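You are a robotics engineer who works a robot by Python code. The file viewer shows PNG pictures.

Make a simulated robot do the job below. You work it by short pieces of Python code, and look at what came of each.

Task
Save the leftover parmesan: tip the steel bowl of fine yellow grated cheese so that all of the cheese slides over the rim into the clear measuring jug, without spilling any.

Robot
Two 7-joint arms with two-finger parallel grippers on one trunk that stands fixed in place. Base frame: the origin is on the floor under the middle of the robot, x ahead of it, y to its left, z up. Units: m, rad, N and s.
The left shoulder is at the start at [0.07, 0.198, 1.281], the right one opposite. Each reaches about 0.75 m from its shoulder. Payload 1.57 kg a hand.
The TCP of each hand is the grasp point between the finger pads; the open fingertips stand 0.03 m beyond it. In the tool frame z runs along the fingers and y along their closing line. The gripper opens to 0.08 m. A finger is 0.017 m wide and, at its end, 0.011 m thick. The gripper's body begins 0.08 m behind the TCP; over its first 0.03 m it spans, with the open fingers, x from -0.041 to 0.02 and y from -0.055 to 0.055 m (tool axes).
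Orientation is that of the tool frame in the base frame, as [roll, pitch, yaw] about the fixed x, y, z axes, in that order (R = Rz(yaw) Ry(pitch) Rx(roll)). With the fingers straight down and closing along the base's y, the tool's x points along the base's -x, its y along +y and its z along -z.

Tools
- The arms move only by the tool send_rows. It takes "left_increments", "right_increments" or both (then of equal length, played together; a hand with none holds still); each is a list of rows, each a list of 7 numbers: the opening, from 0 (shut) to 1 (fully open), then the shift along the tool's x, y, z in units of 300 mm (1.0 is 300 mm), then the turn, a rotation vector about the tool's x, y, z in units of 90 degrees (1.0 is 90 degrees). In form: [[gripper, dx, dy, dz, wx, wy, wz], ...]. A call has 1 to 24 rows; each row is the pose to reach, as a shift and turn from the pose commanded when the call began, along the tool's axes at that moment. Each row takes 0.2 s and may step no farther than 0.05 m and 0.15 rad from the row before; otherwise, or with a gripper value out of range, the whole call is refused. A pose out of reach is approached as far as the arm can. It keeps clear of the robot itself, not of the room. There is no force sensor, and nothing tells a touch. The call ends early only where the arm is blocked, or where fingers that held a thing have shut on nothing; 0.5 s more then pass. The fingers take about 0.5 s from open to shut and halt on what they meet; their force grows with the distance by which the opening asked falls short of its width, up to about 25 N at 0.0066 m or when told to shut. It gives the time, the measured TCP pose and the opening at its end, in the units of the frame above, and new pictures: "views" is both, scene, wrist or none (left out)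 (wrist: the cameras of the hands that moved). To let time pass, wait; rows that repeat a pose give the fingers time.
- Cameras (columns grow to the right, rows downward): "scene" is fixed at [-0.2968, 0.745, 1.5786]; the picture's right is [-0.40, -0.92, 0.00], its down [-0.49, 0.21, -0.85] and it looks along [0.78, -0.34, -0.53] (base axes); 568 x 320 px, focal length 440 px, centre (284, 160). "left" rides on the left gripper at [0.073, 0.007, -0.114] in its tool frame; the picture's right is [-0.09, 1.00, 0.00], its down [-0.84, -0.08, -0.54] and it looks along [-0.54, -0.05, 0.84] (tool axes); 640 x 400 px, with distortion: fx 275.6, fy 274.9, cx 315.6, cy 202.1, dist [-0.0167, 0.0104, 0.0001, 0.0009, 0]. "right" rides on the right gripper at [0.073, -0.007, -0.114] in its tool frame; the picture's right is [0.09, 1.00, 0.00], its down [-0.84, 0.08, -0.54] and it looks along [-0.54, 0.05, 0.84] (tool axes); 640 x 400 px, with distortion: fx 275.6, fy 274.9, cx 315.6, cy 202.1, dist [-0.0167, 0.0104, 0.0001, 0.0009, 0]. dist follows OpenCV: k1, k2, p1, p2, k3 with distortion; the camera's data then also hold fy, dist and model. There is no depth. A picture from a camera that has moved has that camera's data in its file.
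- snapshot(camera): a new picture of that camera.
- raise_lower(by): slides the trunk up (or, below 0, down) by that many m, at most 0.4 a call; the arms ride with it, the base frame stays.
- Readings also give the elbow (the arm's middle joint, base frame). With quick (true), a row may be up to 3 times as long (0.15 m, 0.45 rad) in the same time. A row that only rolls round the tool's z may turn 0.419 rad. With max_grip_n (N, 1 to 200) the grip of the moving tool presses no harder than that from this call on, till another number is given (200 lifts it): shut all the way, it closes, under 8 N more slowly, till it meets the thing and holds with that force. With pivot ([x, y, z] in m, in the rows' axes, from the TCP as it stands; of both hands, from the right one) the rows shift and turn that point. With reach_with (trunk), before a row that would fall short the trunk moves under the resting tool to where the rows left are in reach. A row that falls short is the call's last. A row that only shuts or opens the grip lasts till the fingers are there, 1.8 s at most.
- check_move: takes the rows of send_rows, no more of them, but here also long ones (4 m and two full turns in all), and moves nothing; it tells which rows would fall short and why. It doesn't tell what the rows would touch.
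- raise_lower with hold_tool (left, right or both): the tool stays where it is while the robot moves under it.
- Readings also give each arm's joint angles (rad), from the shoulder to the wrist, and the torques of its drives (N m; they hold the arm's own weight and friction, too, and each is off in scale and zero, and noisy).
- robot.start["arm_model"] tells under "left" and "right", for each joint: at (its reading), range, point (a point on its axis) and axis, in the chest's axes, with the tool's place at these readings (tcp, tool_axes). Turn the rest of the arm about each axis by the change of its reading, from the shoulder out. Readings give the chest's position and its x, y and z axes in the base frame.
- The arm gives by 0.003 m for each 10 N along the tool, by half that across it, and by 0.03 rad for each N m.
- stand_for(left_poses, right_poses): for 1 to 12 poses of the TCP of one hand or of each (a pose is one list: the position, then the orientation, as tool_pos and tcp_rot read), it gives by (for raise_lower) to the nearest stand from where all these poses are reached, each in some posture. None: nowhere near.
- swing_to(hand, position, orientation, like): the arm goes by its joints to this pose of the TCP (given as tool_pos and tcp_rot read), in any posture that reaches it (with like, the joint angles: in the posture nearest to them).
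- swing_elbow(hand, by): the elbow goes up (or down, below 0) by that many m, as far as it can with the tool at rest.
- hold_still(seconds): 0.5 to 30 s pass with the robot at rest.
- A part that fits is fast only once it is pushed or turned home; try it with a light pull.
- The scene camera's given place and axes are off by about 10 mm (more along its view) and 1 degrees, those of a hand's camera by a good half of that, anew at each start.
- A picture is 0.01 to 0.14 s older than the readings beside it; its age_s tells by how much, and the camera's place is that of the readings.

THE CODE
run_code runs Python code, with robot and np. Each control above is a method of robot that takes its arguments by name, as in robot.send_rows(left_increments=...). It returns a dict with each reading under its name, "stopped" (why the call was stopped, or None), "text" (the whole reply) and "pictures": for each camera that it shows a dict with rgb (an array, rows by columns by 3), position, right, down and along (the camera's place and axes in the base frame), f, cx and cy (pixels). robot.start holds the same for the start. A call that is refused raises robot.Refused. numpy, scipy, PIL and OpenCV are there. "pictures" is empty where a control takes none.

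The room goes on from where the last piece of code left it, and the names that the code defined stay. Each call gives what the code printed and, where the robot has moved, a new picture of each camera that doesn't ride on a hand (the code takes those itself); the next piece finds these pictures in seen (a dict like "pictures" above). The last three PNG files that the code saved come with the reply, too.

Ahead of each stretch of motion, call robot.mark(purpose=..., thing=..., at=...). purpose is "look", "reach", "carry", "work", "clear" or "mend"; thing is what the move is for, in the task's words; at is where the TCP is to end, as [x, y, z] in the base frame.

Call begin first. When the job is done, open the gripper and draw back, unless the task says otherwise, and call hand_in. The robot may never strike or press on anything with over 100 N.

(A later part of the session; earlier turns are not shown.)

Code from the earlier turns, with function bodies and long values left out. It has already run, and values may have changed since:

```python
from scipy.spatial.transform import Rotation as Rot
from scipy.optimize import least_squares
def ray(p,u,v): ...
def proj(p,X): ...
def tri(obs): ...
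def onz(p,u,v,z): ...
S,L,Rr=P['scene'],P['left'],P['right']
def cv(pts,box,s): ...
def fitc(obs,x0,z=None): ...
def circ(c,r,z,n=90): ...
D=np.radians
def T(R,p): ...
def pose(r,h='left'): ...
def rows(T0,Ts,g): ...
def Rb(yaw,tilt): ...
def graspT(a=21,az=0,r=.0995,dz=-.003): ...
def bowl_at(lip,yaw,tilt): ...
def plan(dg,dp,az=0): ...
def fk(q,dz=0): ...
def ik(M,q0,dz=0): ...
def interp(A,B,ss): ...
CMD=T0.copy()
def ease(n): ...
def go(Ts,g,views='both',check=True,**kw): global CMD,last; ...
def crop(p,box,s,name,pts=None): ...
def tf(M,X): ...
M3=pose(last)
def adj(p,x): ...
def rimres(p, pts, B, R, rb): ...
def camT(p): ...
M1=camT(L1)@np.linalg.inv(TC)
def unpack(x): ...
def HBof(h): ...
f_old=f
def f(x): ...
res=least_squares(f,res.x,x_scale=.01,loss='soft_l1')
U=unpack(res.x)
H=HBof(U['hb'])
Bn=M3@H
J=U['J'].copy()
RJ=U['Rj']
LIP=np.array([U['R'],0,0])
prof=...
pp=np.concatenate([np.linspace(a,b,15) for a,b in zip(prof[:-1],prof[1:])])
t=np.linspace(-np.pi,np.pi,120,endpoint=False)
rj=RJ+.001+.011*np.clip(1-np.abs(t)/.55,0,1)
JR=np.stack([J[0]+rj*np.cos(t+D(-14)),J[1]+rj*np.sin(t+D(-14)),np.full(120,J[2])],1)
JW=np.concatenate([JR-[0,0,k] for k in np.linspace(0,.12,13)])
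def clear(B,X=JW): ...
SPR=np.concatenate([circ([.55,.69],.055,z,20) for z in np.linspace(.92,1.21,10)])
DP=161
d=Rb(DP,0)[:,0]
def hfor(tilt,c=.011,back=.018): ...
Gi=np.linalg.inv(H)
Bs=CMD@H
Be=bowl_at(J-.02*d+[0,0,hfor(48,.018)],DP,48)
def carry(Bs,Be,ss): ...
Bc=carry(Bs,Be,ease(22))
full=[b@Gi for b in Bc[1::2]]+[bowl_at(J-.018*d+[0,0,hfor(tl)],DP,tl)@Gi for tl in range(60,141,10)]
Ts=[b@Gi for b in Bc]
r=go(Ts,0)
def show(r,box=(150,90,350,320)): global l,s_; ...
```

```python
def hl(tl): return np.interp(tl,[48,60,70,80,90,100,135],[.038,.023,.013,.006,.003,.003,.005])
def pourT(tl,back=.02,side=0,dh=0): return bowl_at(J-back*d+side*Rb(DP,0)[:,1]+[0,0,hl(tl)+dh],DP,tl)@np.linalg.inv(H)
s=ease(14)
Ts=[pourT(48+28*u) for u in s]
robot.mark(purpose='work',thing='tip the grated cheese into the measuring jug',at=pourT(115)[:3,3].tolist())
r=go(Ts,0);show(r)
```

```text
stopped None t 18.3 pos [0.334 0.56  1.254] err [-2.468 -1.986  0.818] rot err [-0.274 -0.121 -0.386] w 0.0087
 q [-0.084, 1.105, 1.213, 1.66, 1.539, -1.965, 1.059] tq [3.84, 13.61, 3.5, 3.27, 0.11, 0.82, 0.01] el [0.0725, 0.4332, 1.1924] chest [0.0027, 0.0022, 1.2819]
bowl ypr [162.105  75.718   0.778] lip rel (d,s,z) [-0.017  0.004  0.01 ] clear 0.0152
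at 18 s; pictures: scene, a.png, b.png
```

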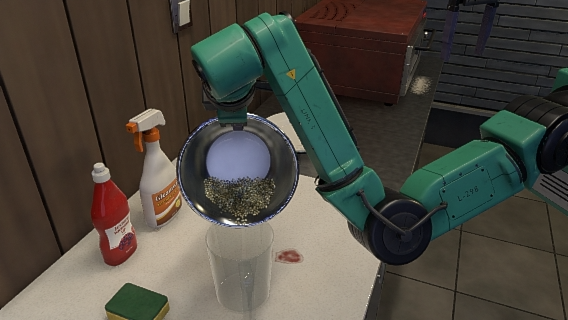

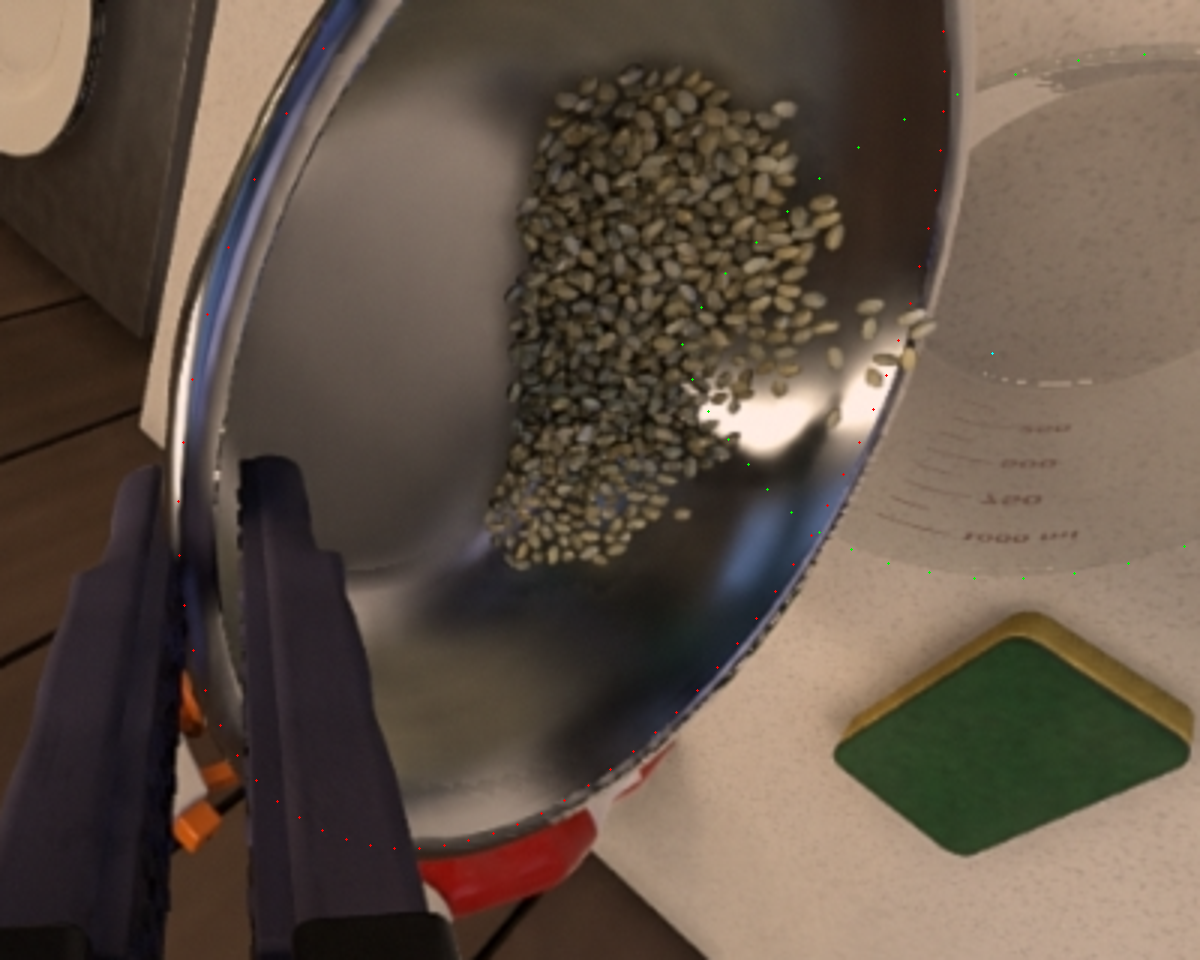

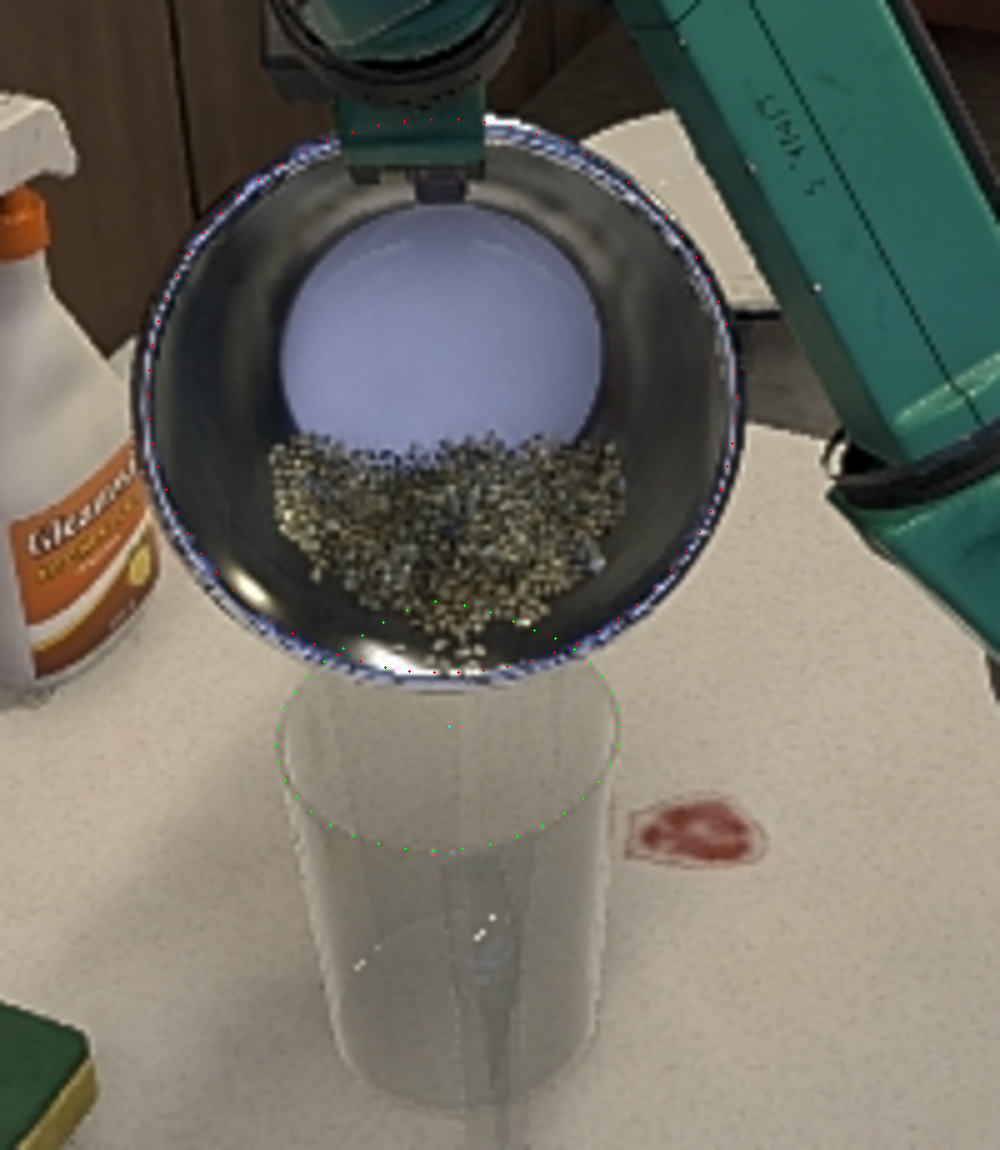

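```python
s=np.linspace(0,1,21)[1:]
Ts=[pourT(76+13*u,back=.02-.001*u,side=-.003*min(1,3*u),dh=-.002*u) for u in s]
r=go(Ts,0);show(r)
```

```text
stopped None t 23.3 pos [0.294 0.58  1.252] err [-1.667  0.789  0.019] rot err [ 0.134 -0.138 -0.466] w 0.0087
 q [-0.408, 0.997, 1.553, 1.627, 1.761, -1.827, 0.927] tq [1.0, 13.02, 4.36, 3.44, 0.4, 0.79, -0.04] el [0.0271, 0.4235, 1.1771] chest [0.0028, 0.0034, 1.2805]
bowl ypr [-177.787   89.063   20.858] lip rel (d,s,z) [-0.018 -0.002  0.001] clear 0.0111
at 23 s; pictures: scene, a.png, b.png
```

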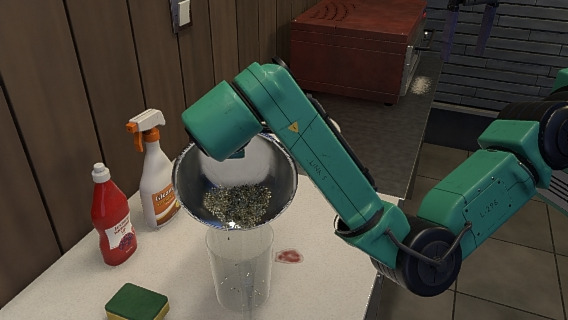

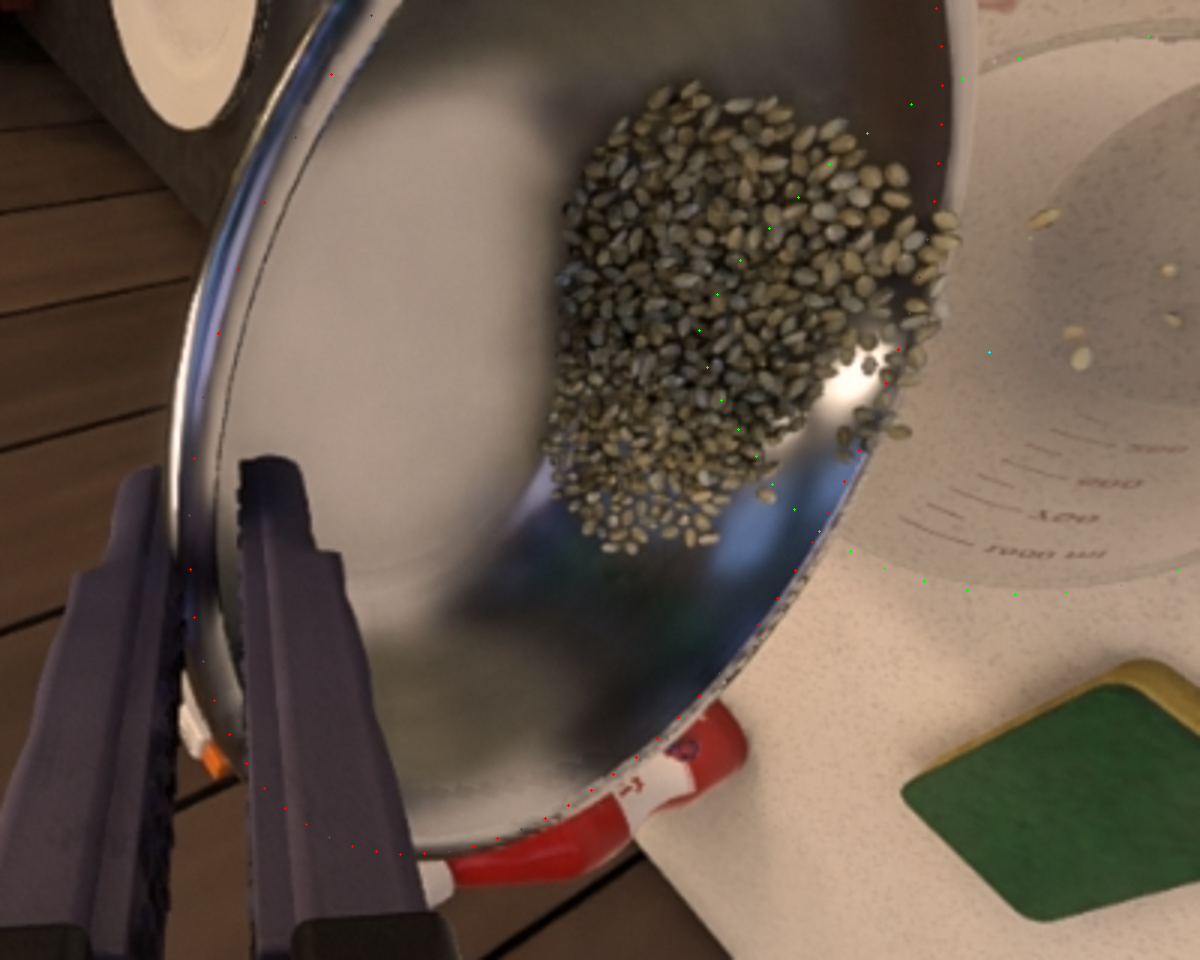

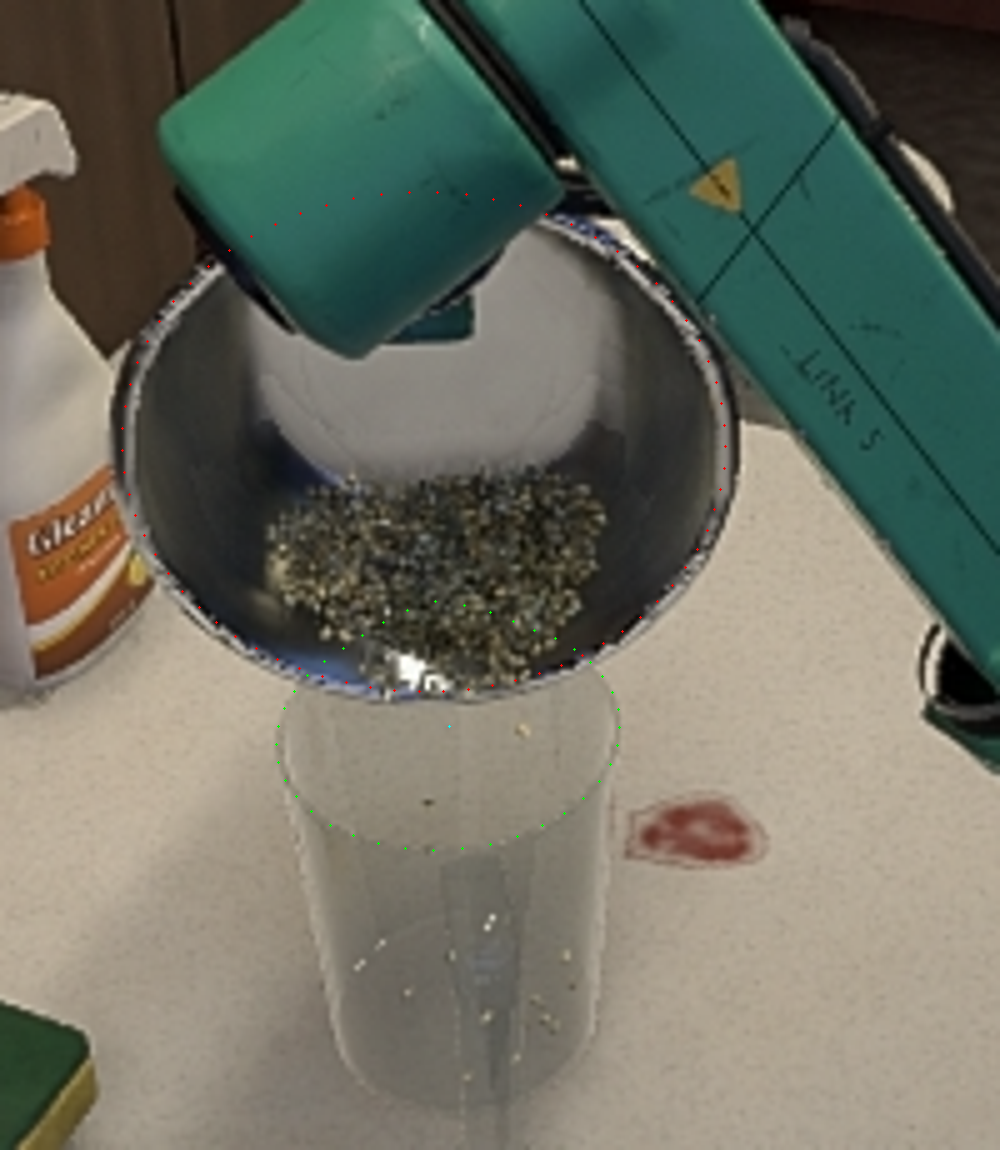

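```python
s=np.linspace(0,1,23)[1:]
Ts=[pourT(89+8*u,back=.019-.004*min(1,2*u),side=-.003+.002*min(1,3*u),dh=-.002-.002*min(1,2*u)) for u in s]
r=go(Ts,0,check=False);show(r)
```

```text
stopped None t 29.1 pos [0.265 0.585 1.249] err [-0.586 -2.019  1.229] rot err [-0.018 -0.289 -0.062] w 0.0087
 q [-0.522, 0.908, 1.682, 1.599, 1.895, -1.78, 0.834] tq [0.49, 11.75, 4.2, 3.79, 0.7, 0.92, -0.04] el [0.0027, 0.4114, 1.1673] chest [0.0026, 0.0034, 1.2809]
bowl ypr [ -18.265   83.018 -179.552] lip rel (d,s,z) [-0.015  0.001  0.   ] clear 0.0112
at 29 s; pictures: scene, a.png, b.png
```

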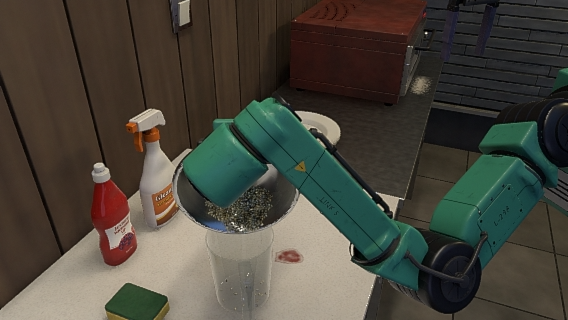

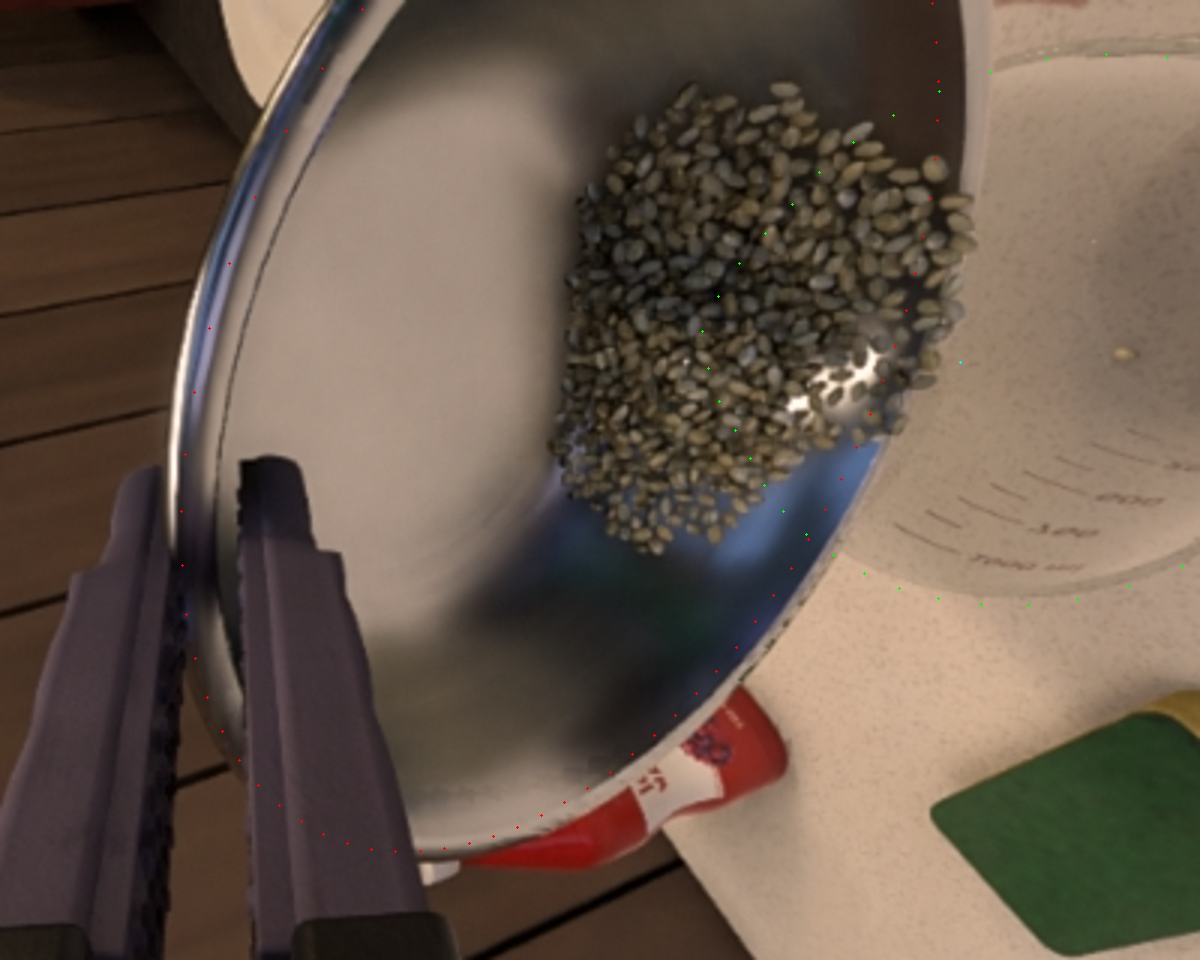

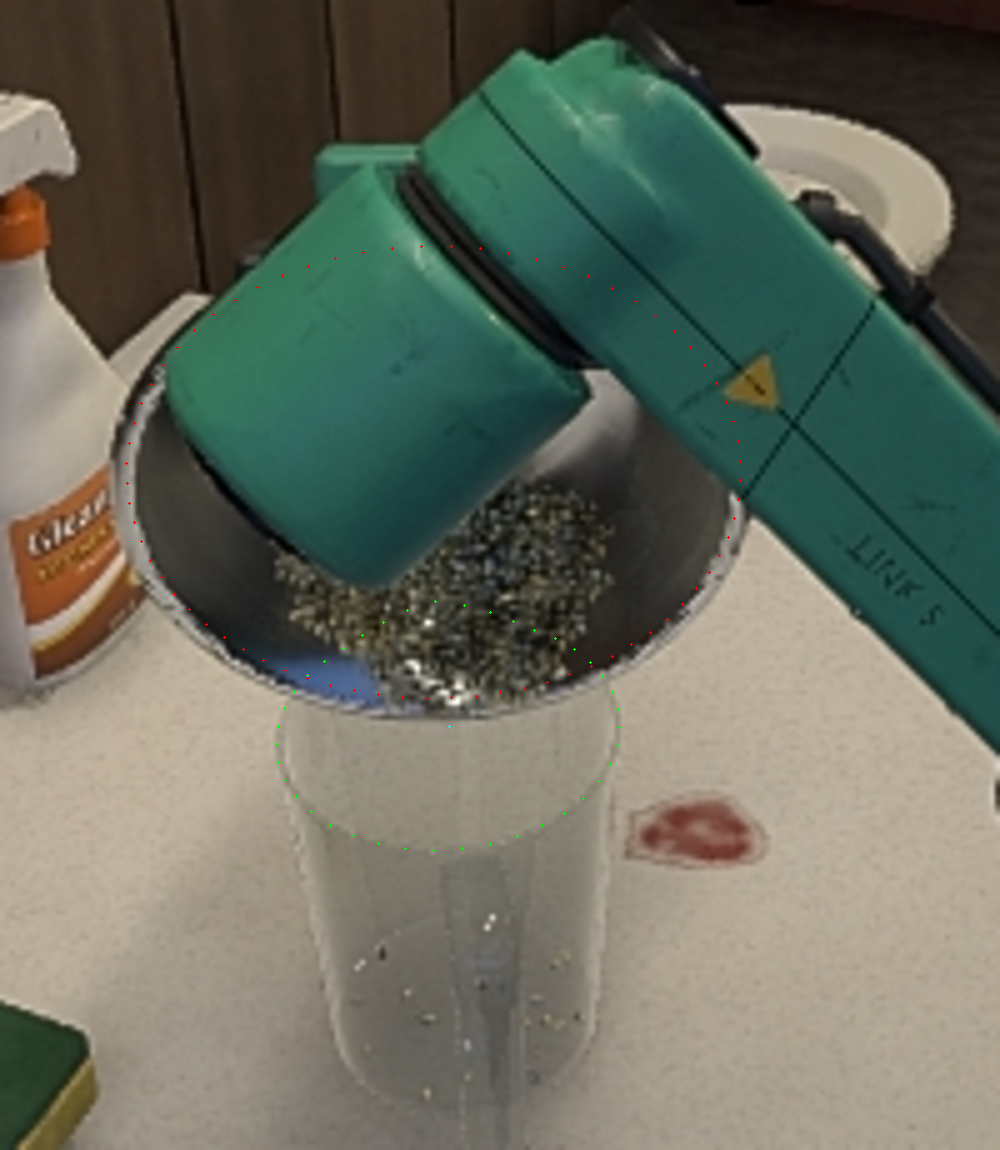

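```python
H0=HBof(U['hb']);PV=np.array([-U['R'],0,0])
def Hof(x): 
    R=Rot.from_rotvec(x[:3]).as_matrix();return H0@T(R,PV-R@PV+x[3:])
def refit(r,pl,ps=[]):
    global H
    M=pose(r)
    def f(x):
        B=M@Hof(x)
        return np.r_[rimres(l,cv(pl,(240,0),3),B,U['R'],U['rb']),rimres(s_,cv(ps,(150,90),5),B,U['R'],U['rb']),x[3:]/.0015]
    q=least_squares(f,np.zeros(6),x_scale=.01);H=Hof(q.x);print('deg',np.degrees(q.x[:3]),'mm',q.x[3:]*1000,'rms',q.fun.std())
    B=M@H;Rl=Rb(DP,0).T@B[:3,:3];print('tilt',np.degrees(np.arctan2(Rl[0,2],Rl[2,2])),'axis side',Rl[1,2],'centre',Rb(DP,0).T@(B[:3,3]-J))
    show(r)
refit(r,[(327,3),(255,130),(198,270),(166,440),(991,30),(985,160),(880,468),(835,555),(745,685),(670,765),(560,830)],[(111,470),(140,590),(230,668),(330,712),(450,727),(560,703),(650,655),(730,570)])
```

```text
deg [-0.477 -1.227  0.318] mm [ 1.246 -0.059 -0.057] rms 0.7223454748241941
tilt 95.75348904078743 axis side 0.013210759168695917 centre [-0.001  0.001  0.098]
bowl ypr [-21.393  84.238 176.862] lip rel (d,s,z) [-0.011  0.002 -0.001] clear 0.0099
at 29 s; pictures: a.png, b.png
```

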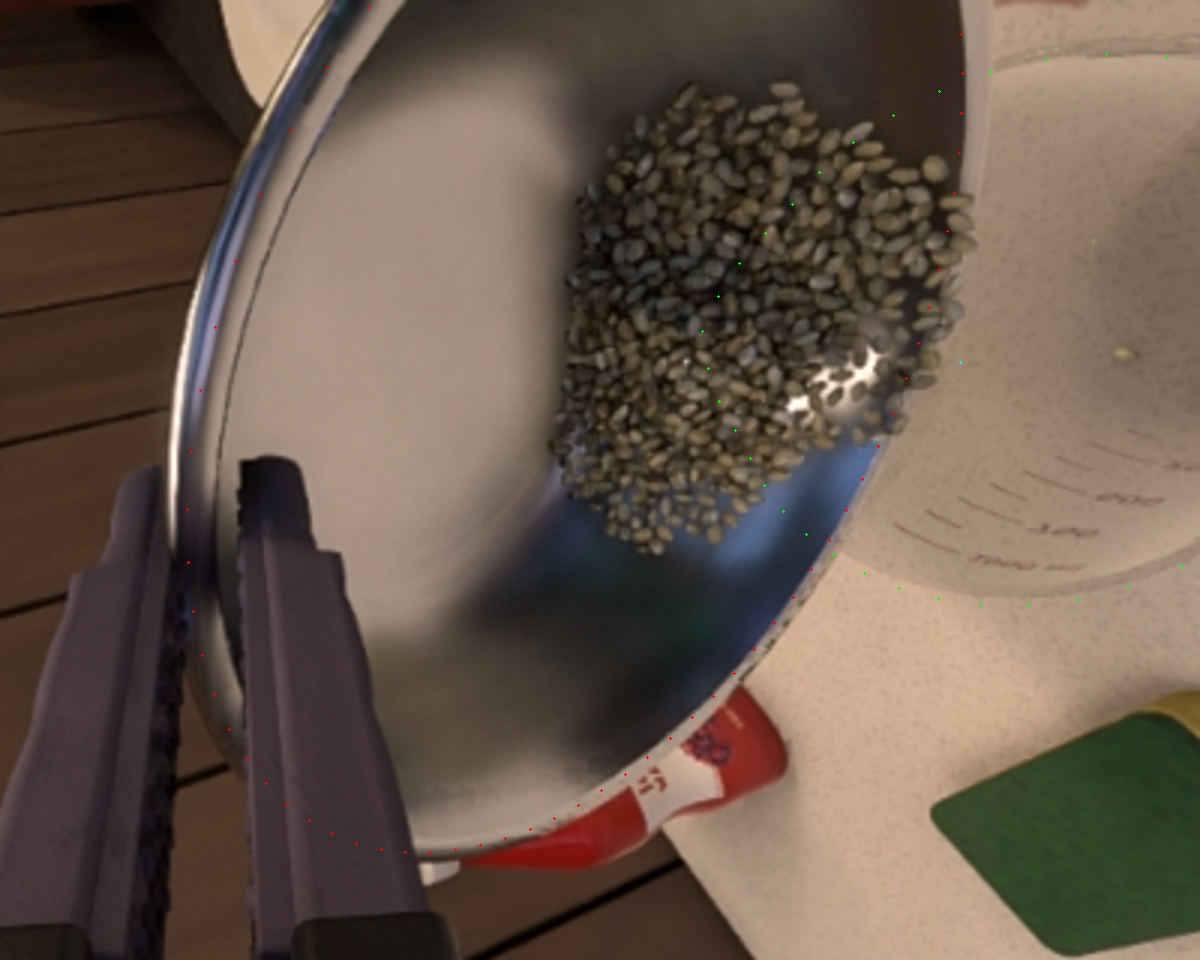

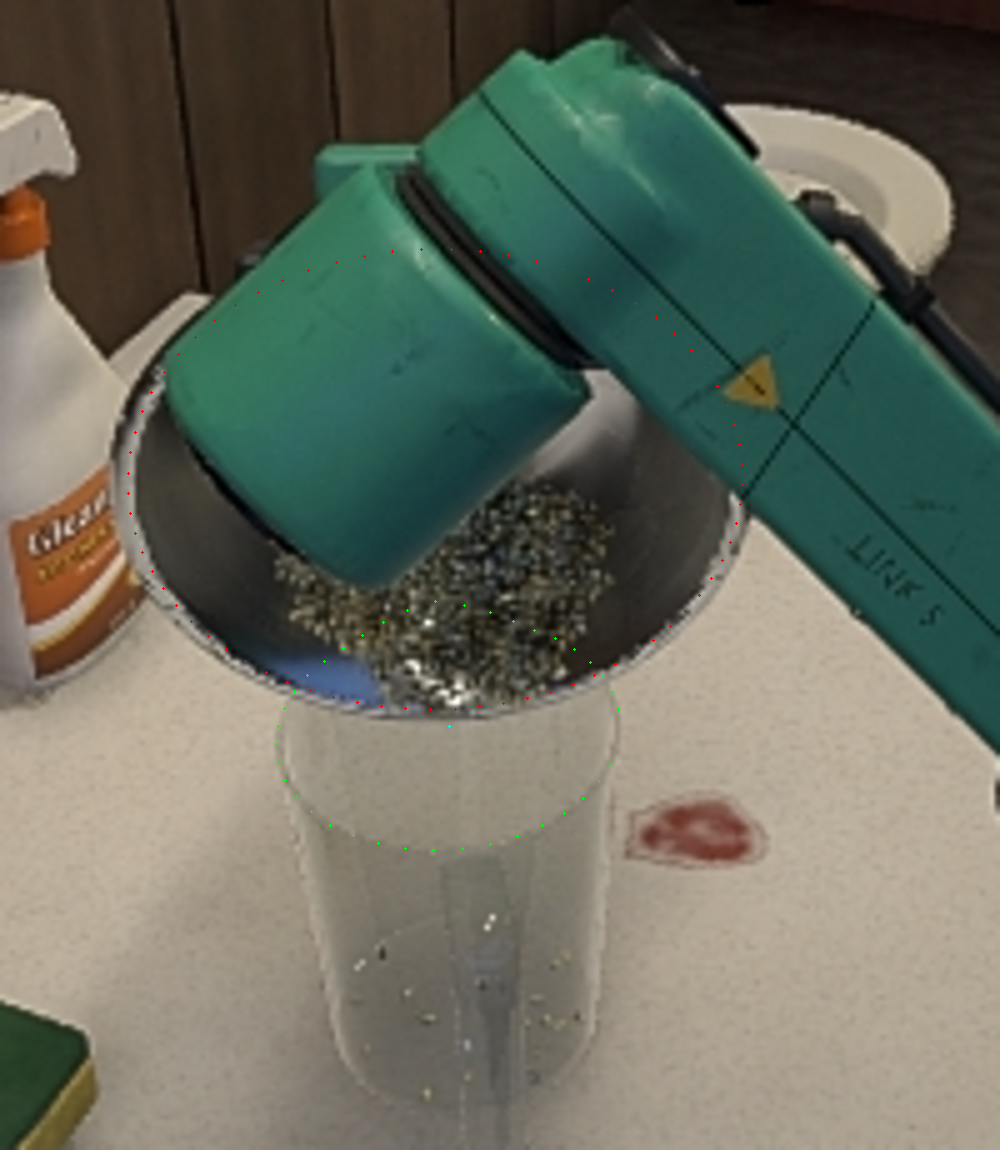

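```python
def blend(Ts,Tstart,n):
    # fade out the difference between the commanded pose and the new plan's start
    out=[]
    for i,M in enumerate(Ts):
        k=max(0,1-(i+1)/n);dp=CMD[:3,3]-Tstart[:3,3];dr=Rot.from_matrix(CMD[:3,:3]@Tstart[:3,:3].T).as_rotvec()
        out.append(T(Rot.from_rotvec(k*dr).as_matrix()@M[:3,:3],M[:3,3]+k*dp))
    return out
kw=dict(back=.017,side=-.002,dh=-.004)
s=np.linspace(0,1,25)[1:]
Ts=blend([pourT(95.8+7.2*u,**kw) for u in s],pourT(95.8,**kw),14)
r=go(Ts,0,check=False);show(r)
```

```text
stopped None t 34.4 pos [0.247 0.594 1.246] err [-1.438 -0.071  0.377] rot err [-0.305 -0.105 -0.121] w 0.0087
 q [-0.469, 0.869, 1.716, 1.529, 1.943, -1.805, 0.763] tq [0.13, 11.78, 3.28, 4.44, 0.75, 0.93, -0.04] el [0.0065, 0.4073, 1.1582] chest [0.0025, 0.0034, 1.2809]
bowl ypr [-19.226  77.306 179.63 ] lip rel (d,s,z) [-0.015 -0.001 -0.001] clear 0.0099
at 34 s; pictures: scene, a.png, b.png
```

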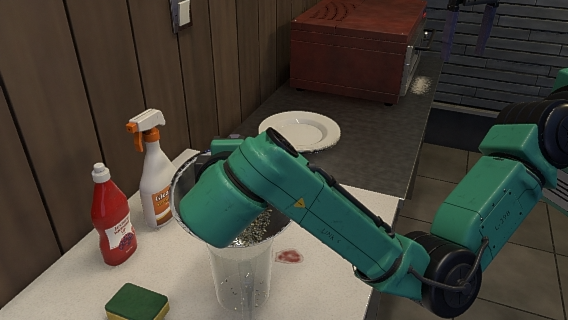

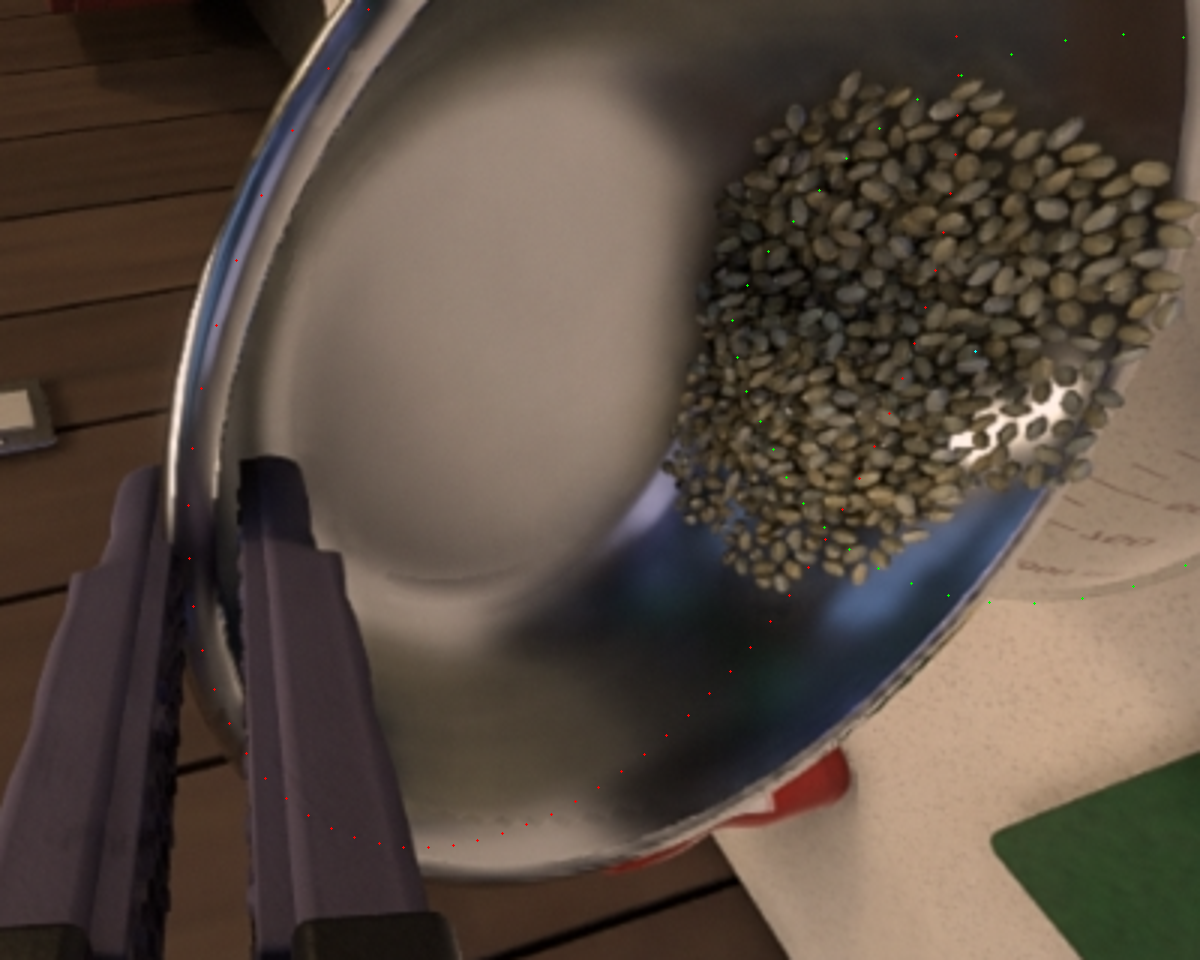

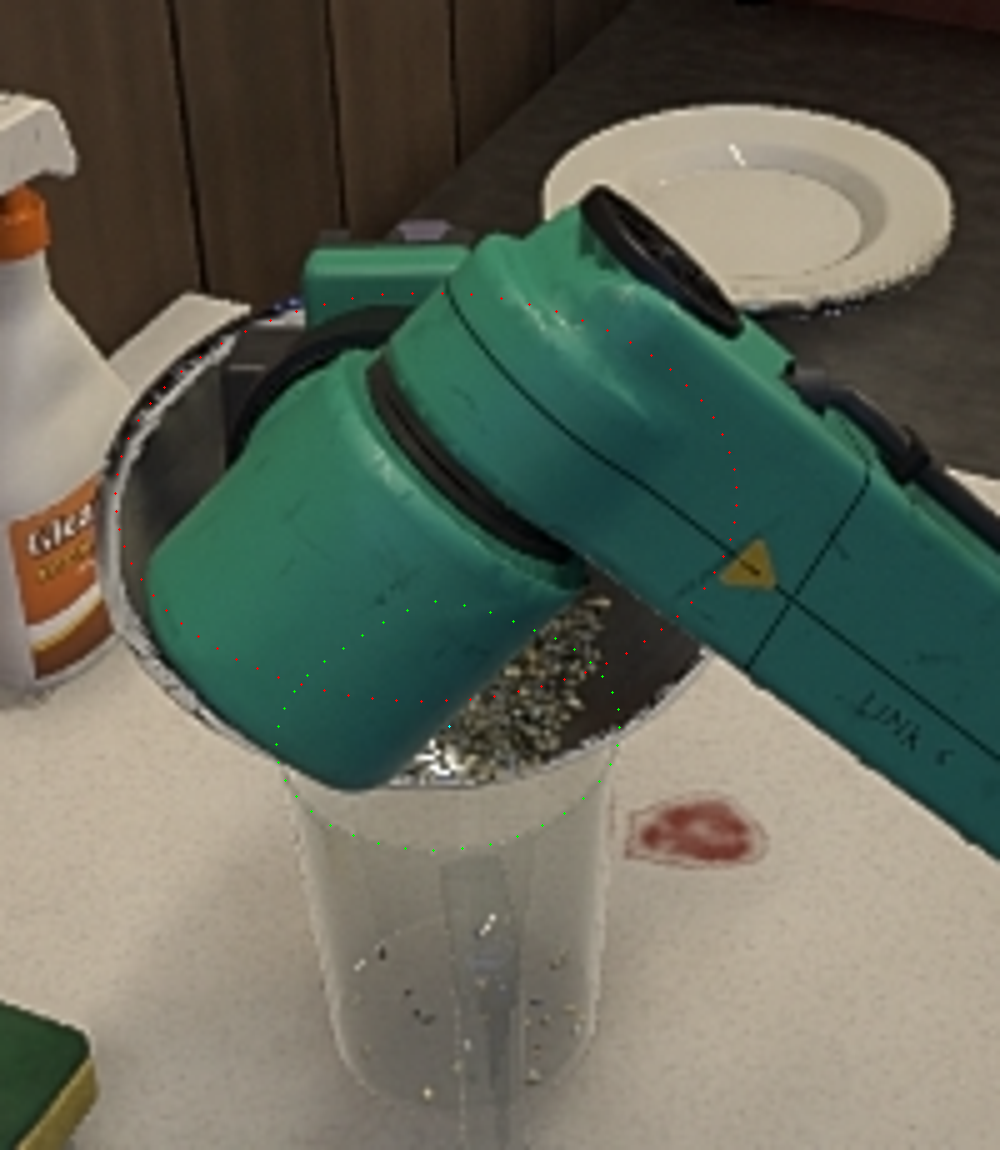

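```python
refit(r,[(345,3),(270,130),(205,270),(167,440),(1140,355),(1055,500),(985,597),(880,710),(840,742),(715,828),(600,870),(480,884)],[(135,405),(99,500),(105,610),(165,695),(260,755),(450,794),(540,775),(615,738),(700,668)])
l2=robot.snapshot(camera='left')['pictures']['left']
crop(l2,(0,0,640,400),2,'c.png',[(proj(l,tf(pose(r)@H,circ([0,0],U['R'],0,72))),(255,0,0))])
```

```text
deg [ -0.462 -12.073   0.287] mm [ 1.862 -0.088 -1.646] rms 0.7269729341562532
tilt 91.84823833134085 axis side 0.0028259327283227534 centre [ 0.024 -0.001  0.094]
bowl ypr [-19.122  88.152 179.716] lip rel (d,s,z) [ 0.021 -0.001 -0.006] clear 0.004
at 34 s; pictures: a.png, b.png, c.png
```

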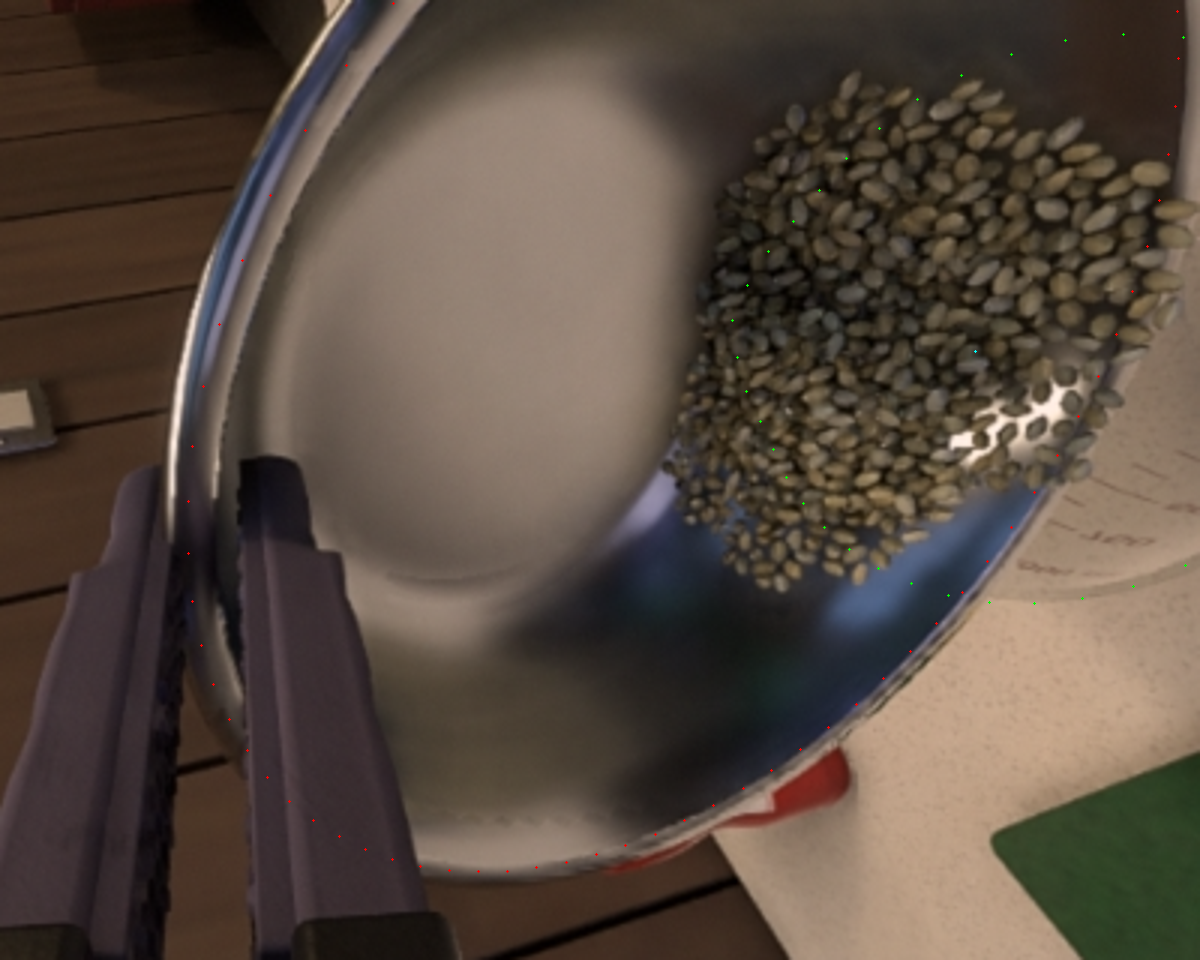

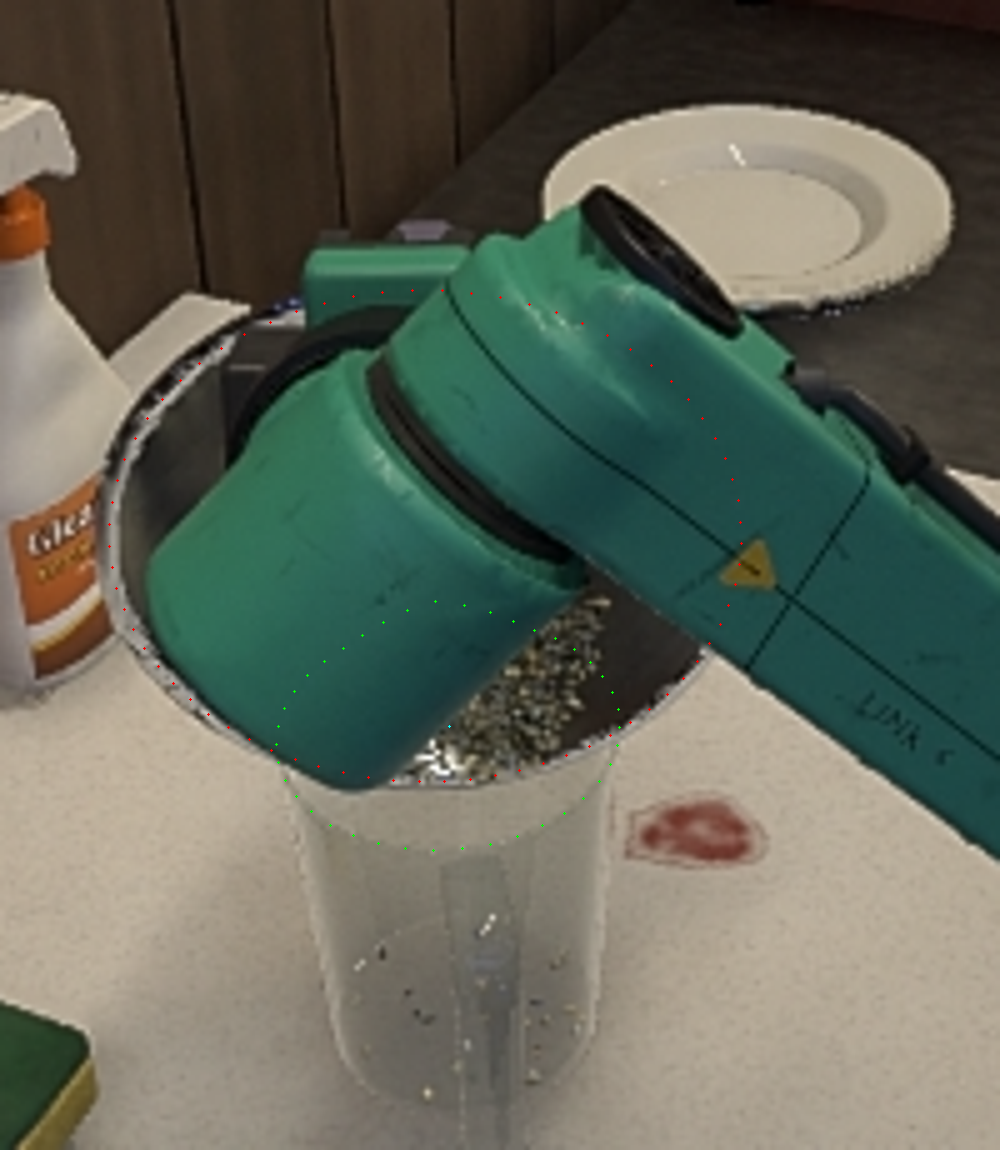

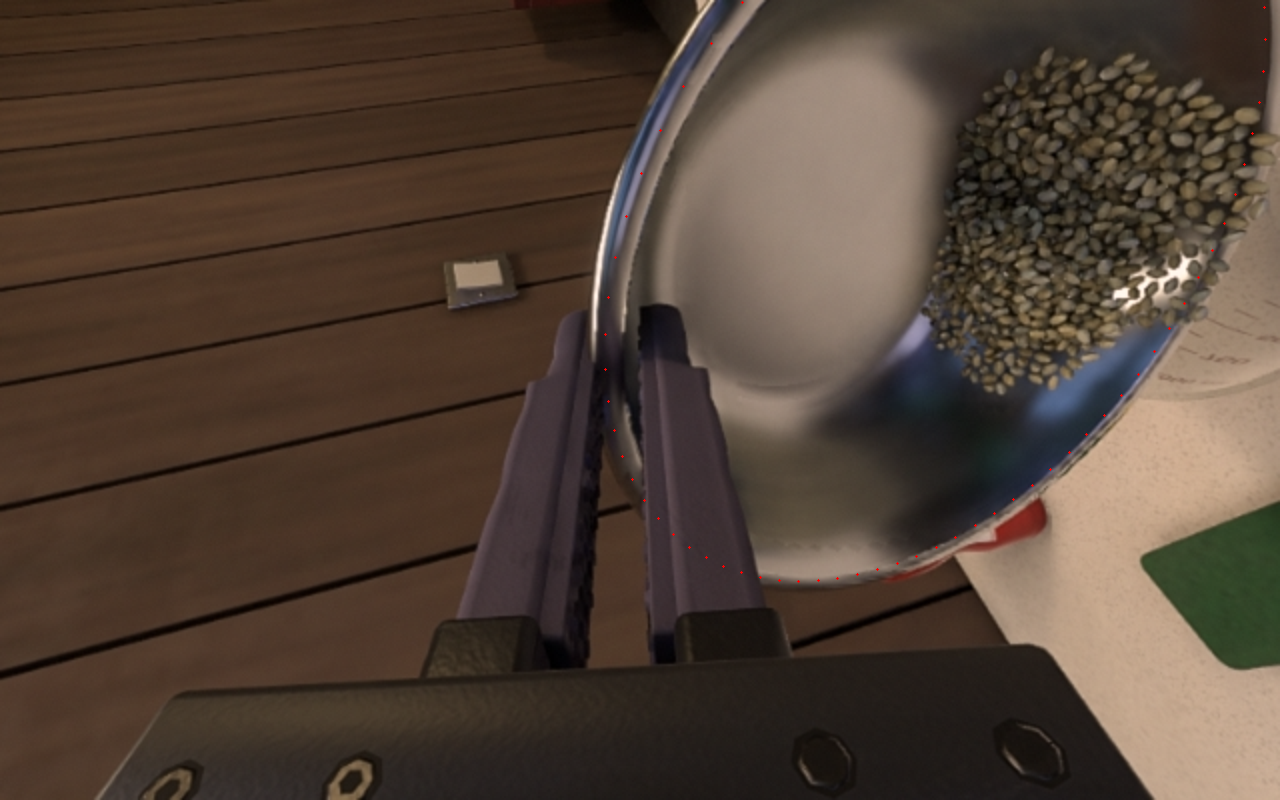

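```python
kw=dict(back=.018,side=-.002,dh=-.003)
print(robot.check_move(left_increments=rows(CMD,[pourT(t,**kw) for t in range(96,131,4)],0))['text'])
s=ease(12);Te=pourT(96,**kw)
Ts=interp(CMD,Te,s)
for M,u in zip(Ts,s): M[2,3]+=.003*np.sin(np.pi*u)
robot.mark(purpose='work',thing='tip the grated cheese into the measuring jug',at=pourT(115,**kw)[:3,3].tolist())
r=go(Ts,0);show(r)
```

```text
every row is in reach
stopped None t 37.1 pos [0.27  0.585 1.252] err [-0.969 -1.056  1.1  ] rot err [-0.256 -0.255 -0.048] w 0.0087
 q [-0.421, 0.846, 1.648, 1.571, 1.963, -1.724, 0.775] tq [0.28, 12.13, 3.94, 4.28, 0.82, 0.87, 0.02] el [0.0098, 0.4065, 1.152] chest [0.0027, 0.0034, 1.2809]
bowl ypr [ -18.632   84.254 -179.892] lip rel (d,s,z) [-0.017 -0.001  0.001] clear 0.0119
at 37 s; pictures: scene, a.png, b.png
```

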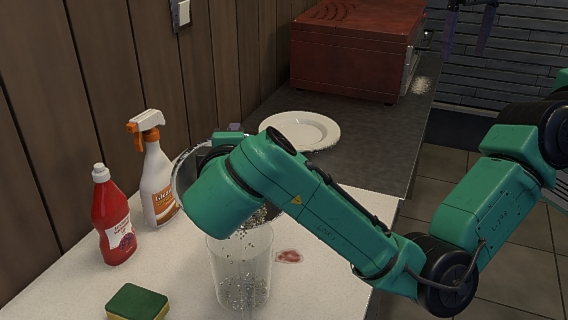

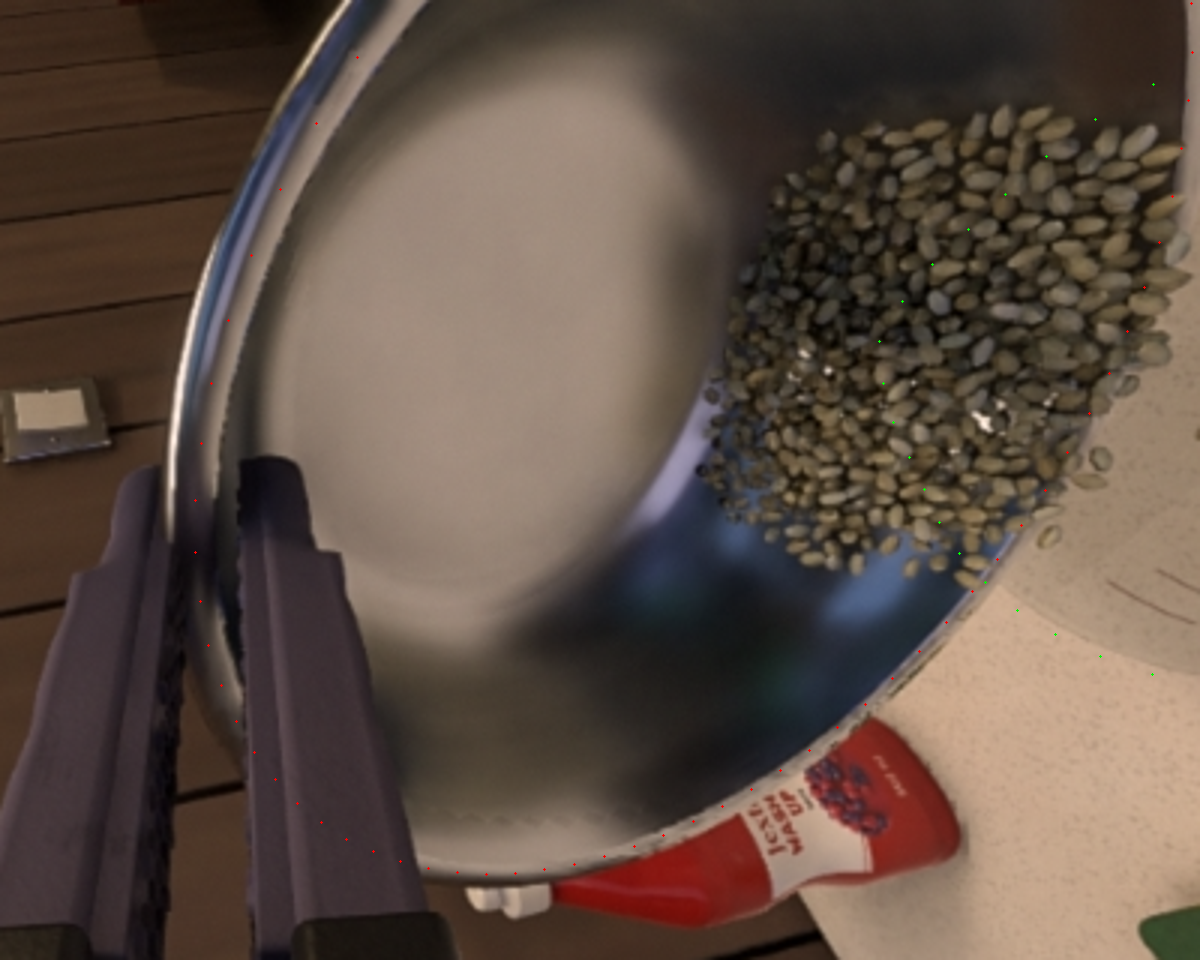

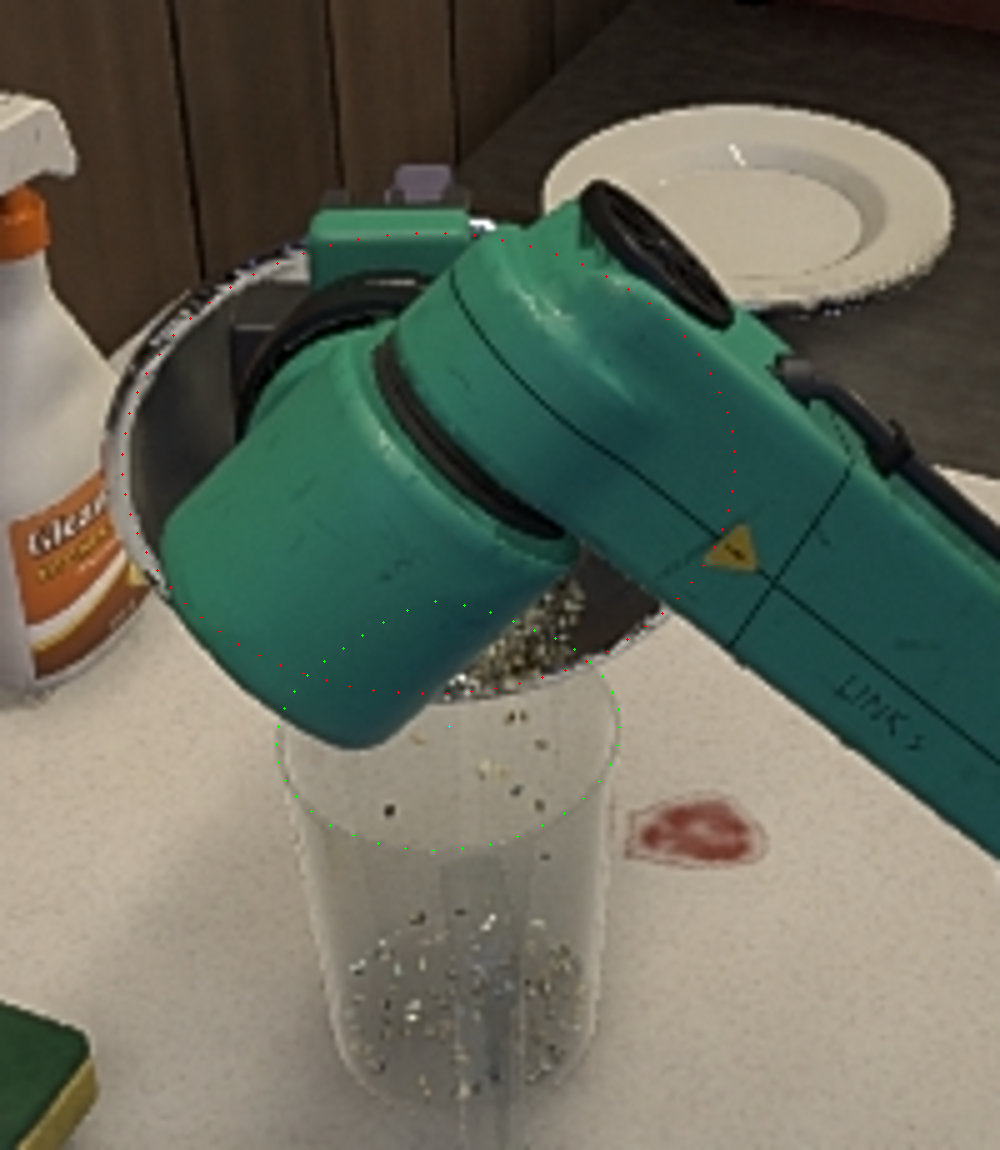

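```python
def onwall(l,B,u,v):
    o,dd=ray(l,u,v);ts=np.linspace(.17,.36,800);X=o+ts[:,None]*dd;Y=tf(np.linalg.inv(B),X)
    rr=np.interp(Y[:,2],[-.066,-.06,-.05,-.03,0,.05],[.05,.065,.075,.084,.094,.11])
    i=np.argmax(np.hypot(Y[:,0],Y[:,1])>rr);return Rb(DP,0).T@(X[i]-J)
B=pose(last)@H
for p_ in [(965,578),(1048,535),(910,568),(810,560),(1145,140),(1005,120),(830,140)]: print(p_,onwall(l,B,*cv([p_],(240,0),3)[0]))
def now():
    r=dict(last);r['pictures']={c:robot.snapshot(camera=c)['pictures'][c] for c in ('left','scene')};return r
r=now();show(r)
crop(robot.snapshot(camera='right')['pictures']['right'],(340,0,640,250),4,'c.png')
```

```text
(965, 578) [-0.015 -0.046  0.018]
(1048, 535) [-0.009 -0.034  0.009]
(910, 568) [-0.024 -0.047  0.023]
(810, 560) [-0.041 -0.051  0.035]
(1145, 140) [-0.016  0.044  0.018]
(1005, 120) [-0.033  0.048  0.03 ]
(830, 140) [-0.057  0.046  0.044]
bowl ypr [ -18.632   84.254 -179.892] lip rel (d,s,z) [-0.017 -0.001  0.001] clear 0.0119
at 39 s; pictures: a.png, b.png, c.png
```

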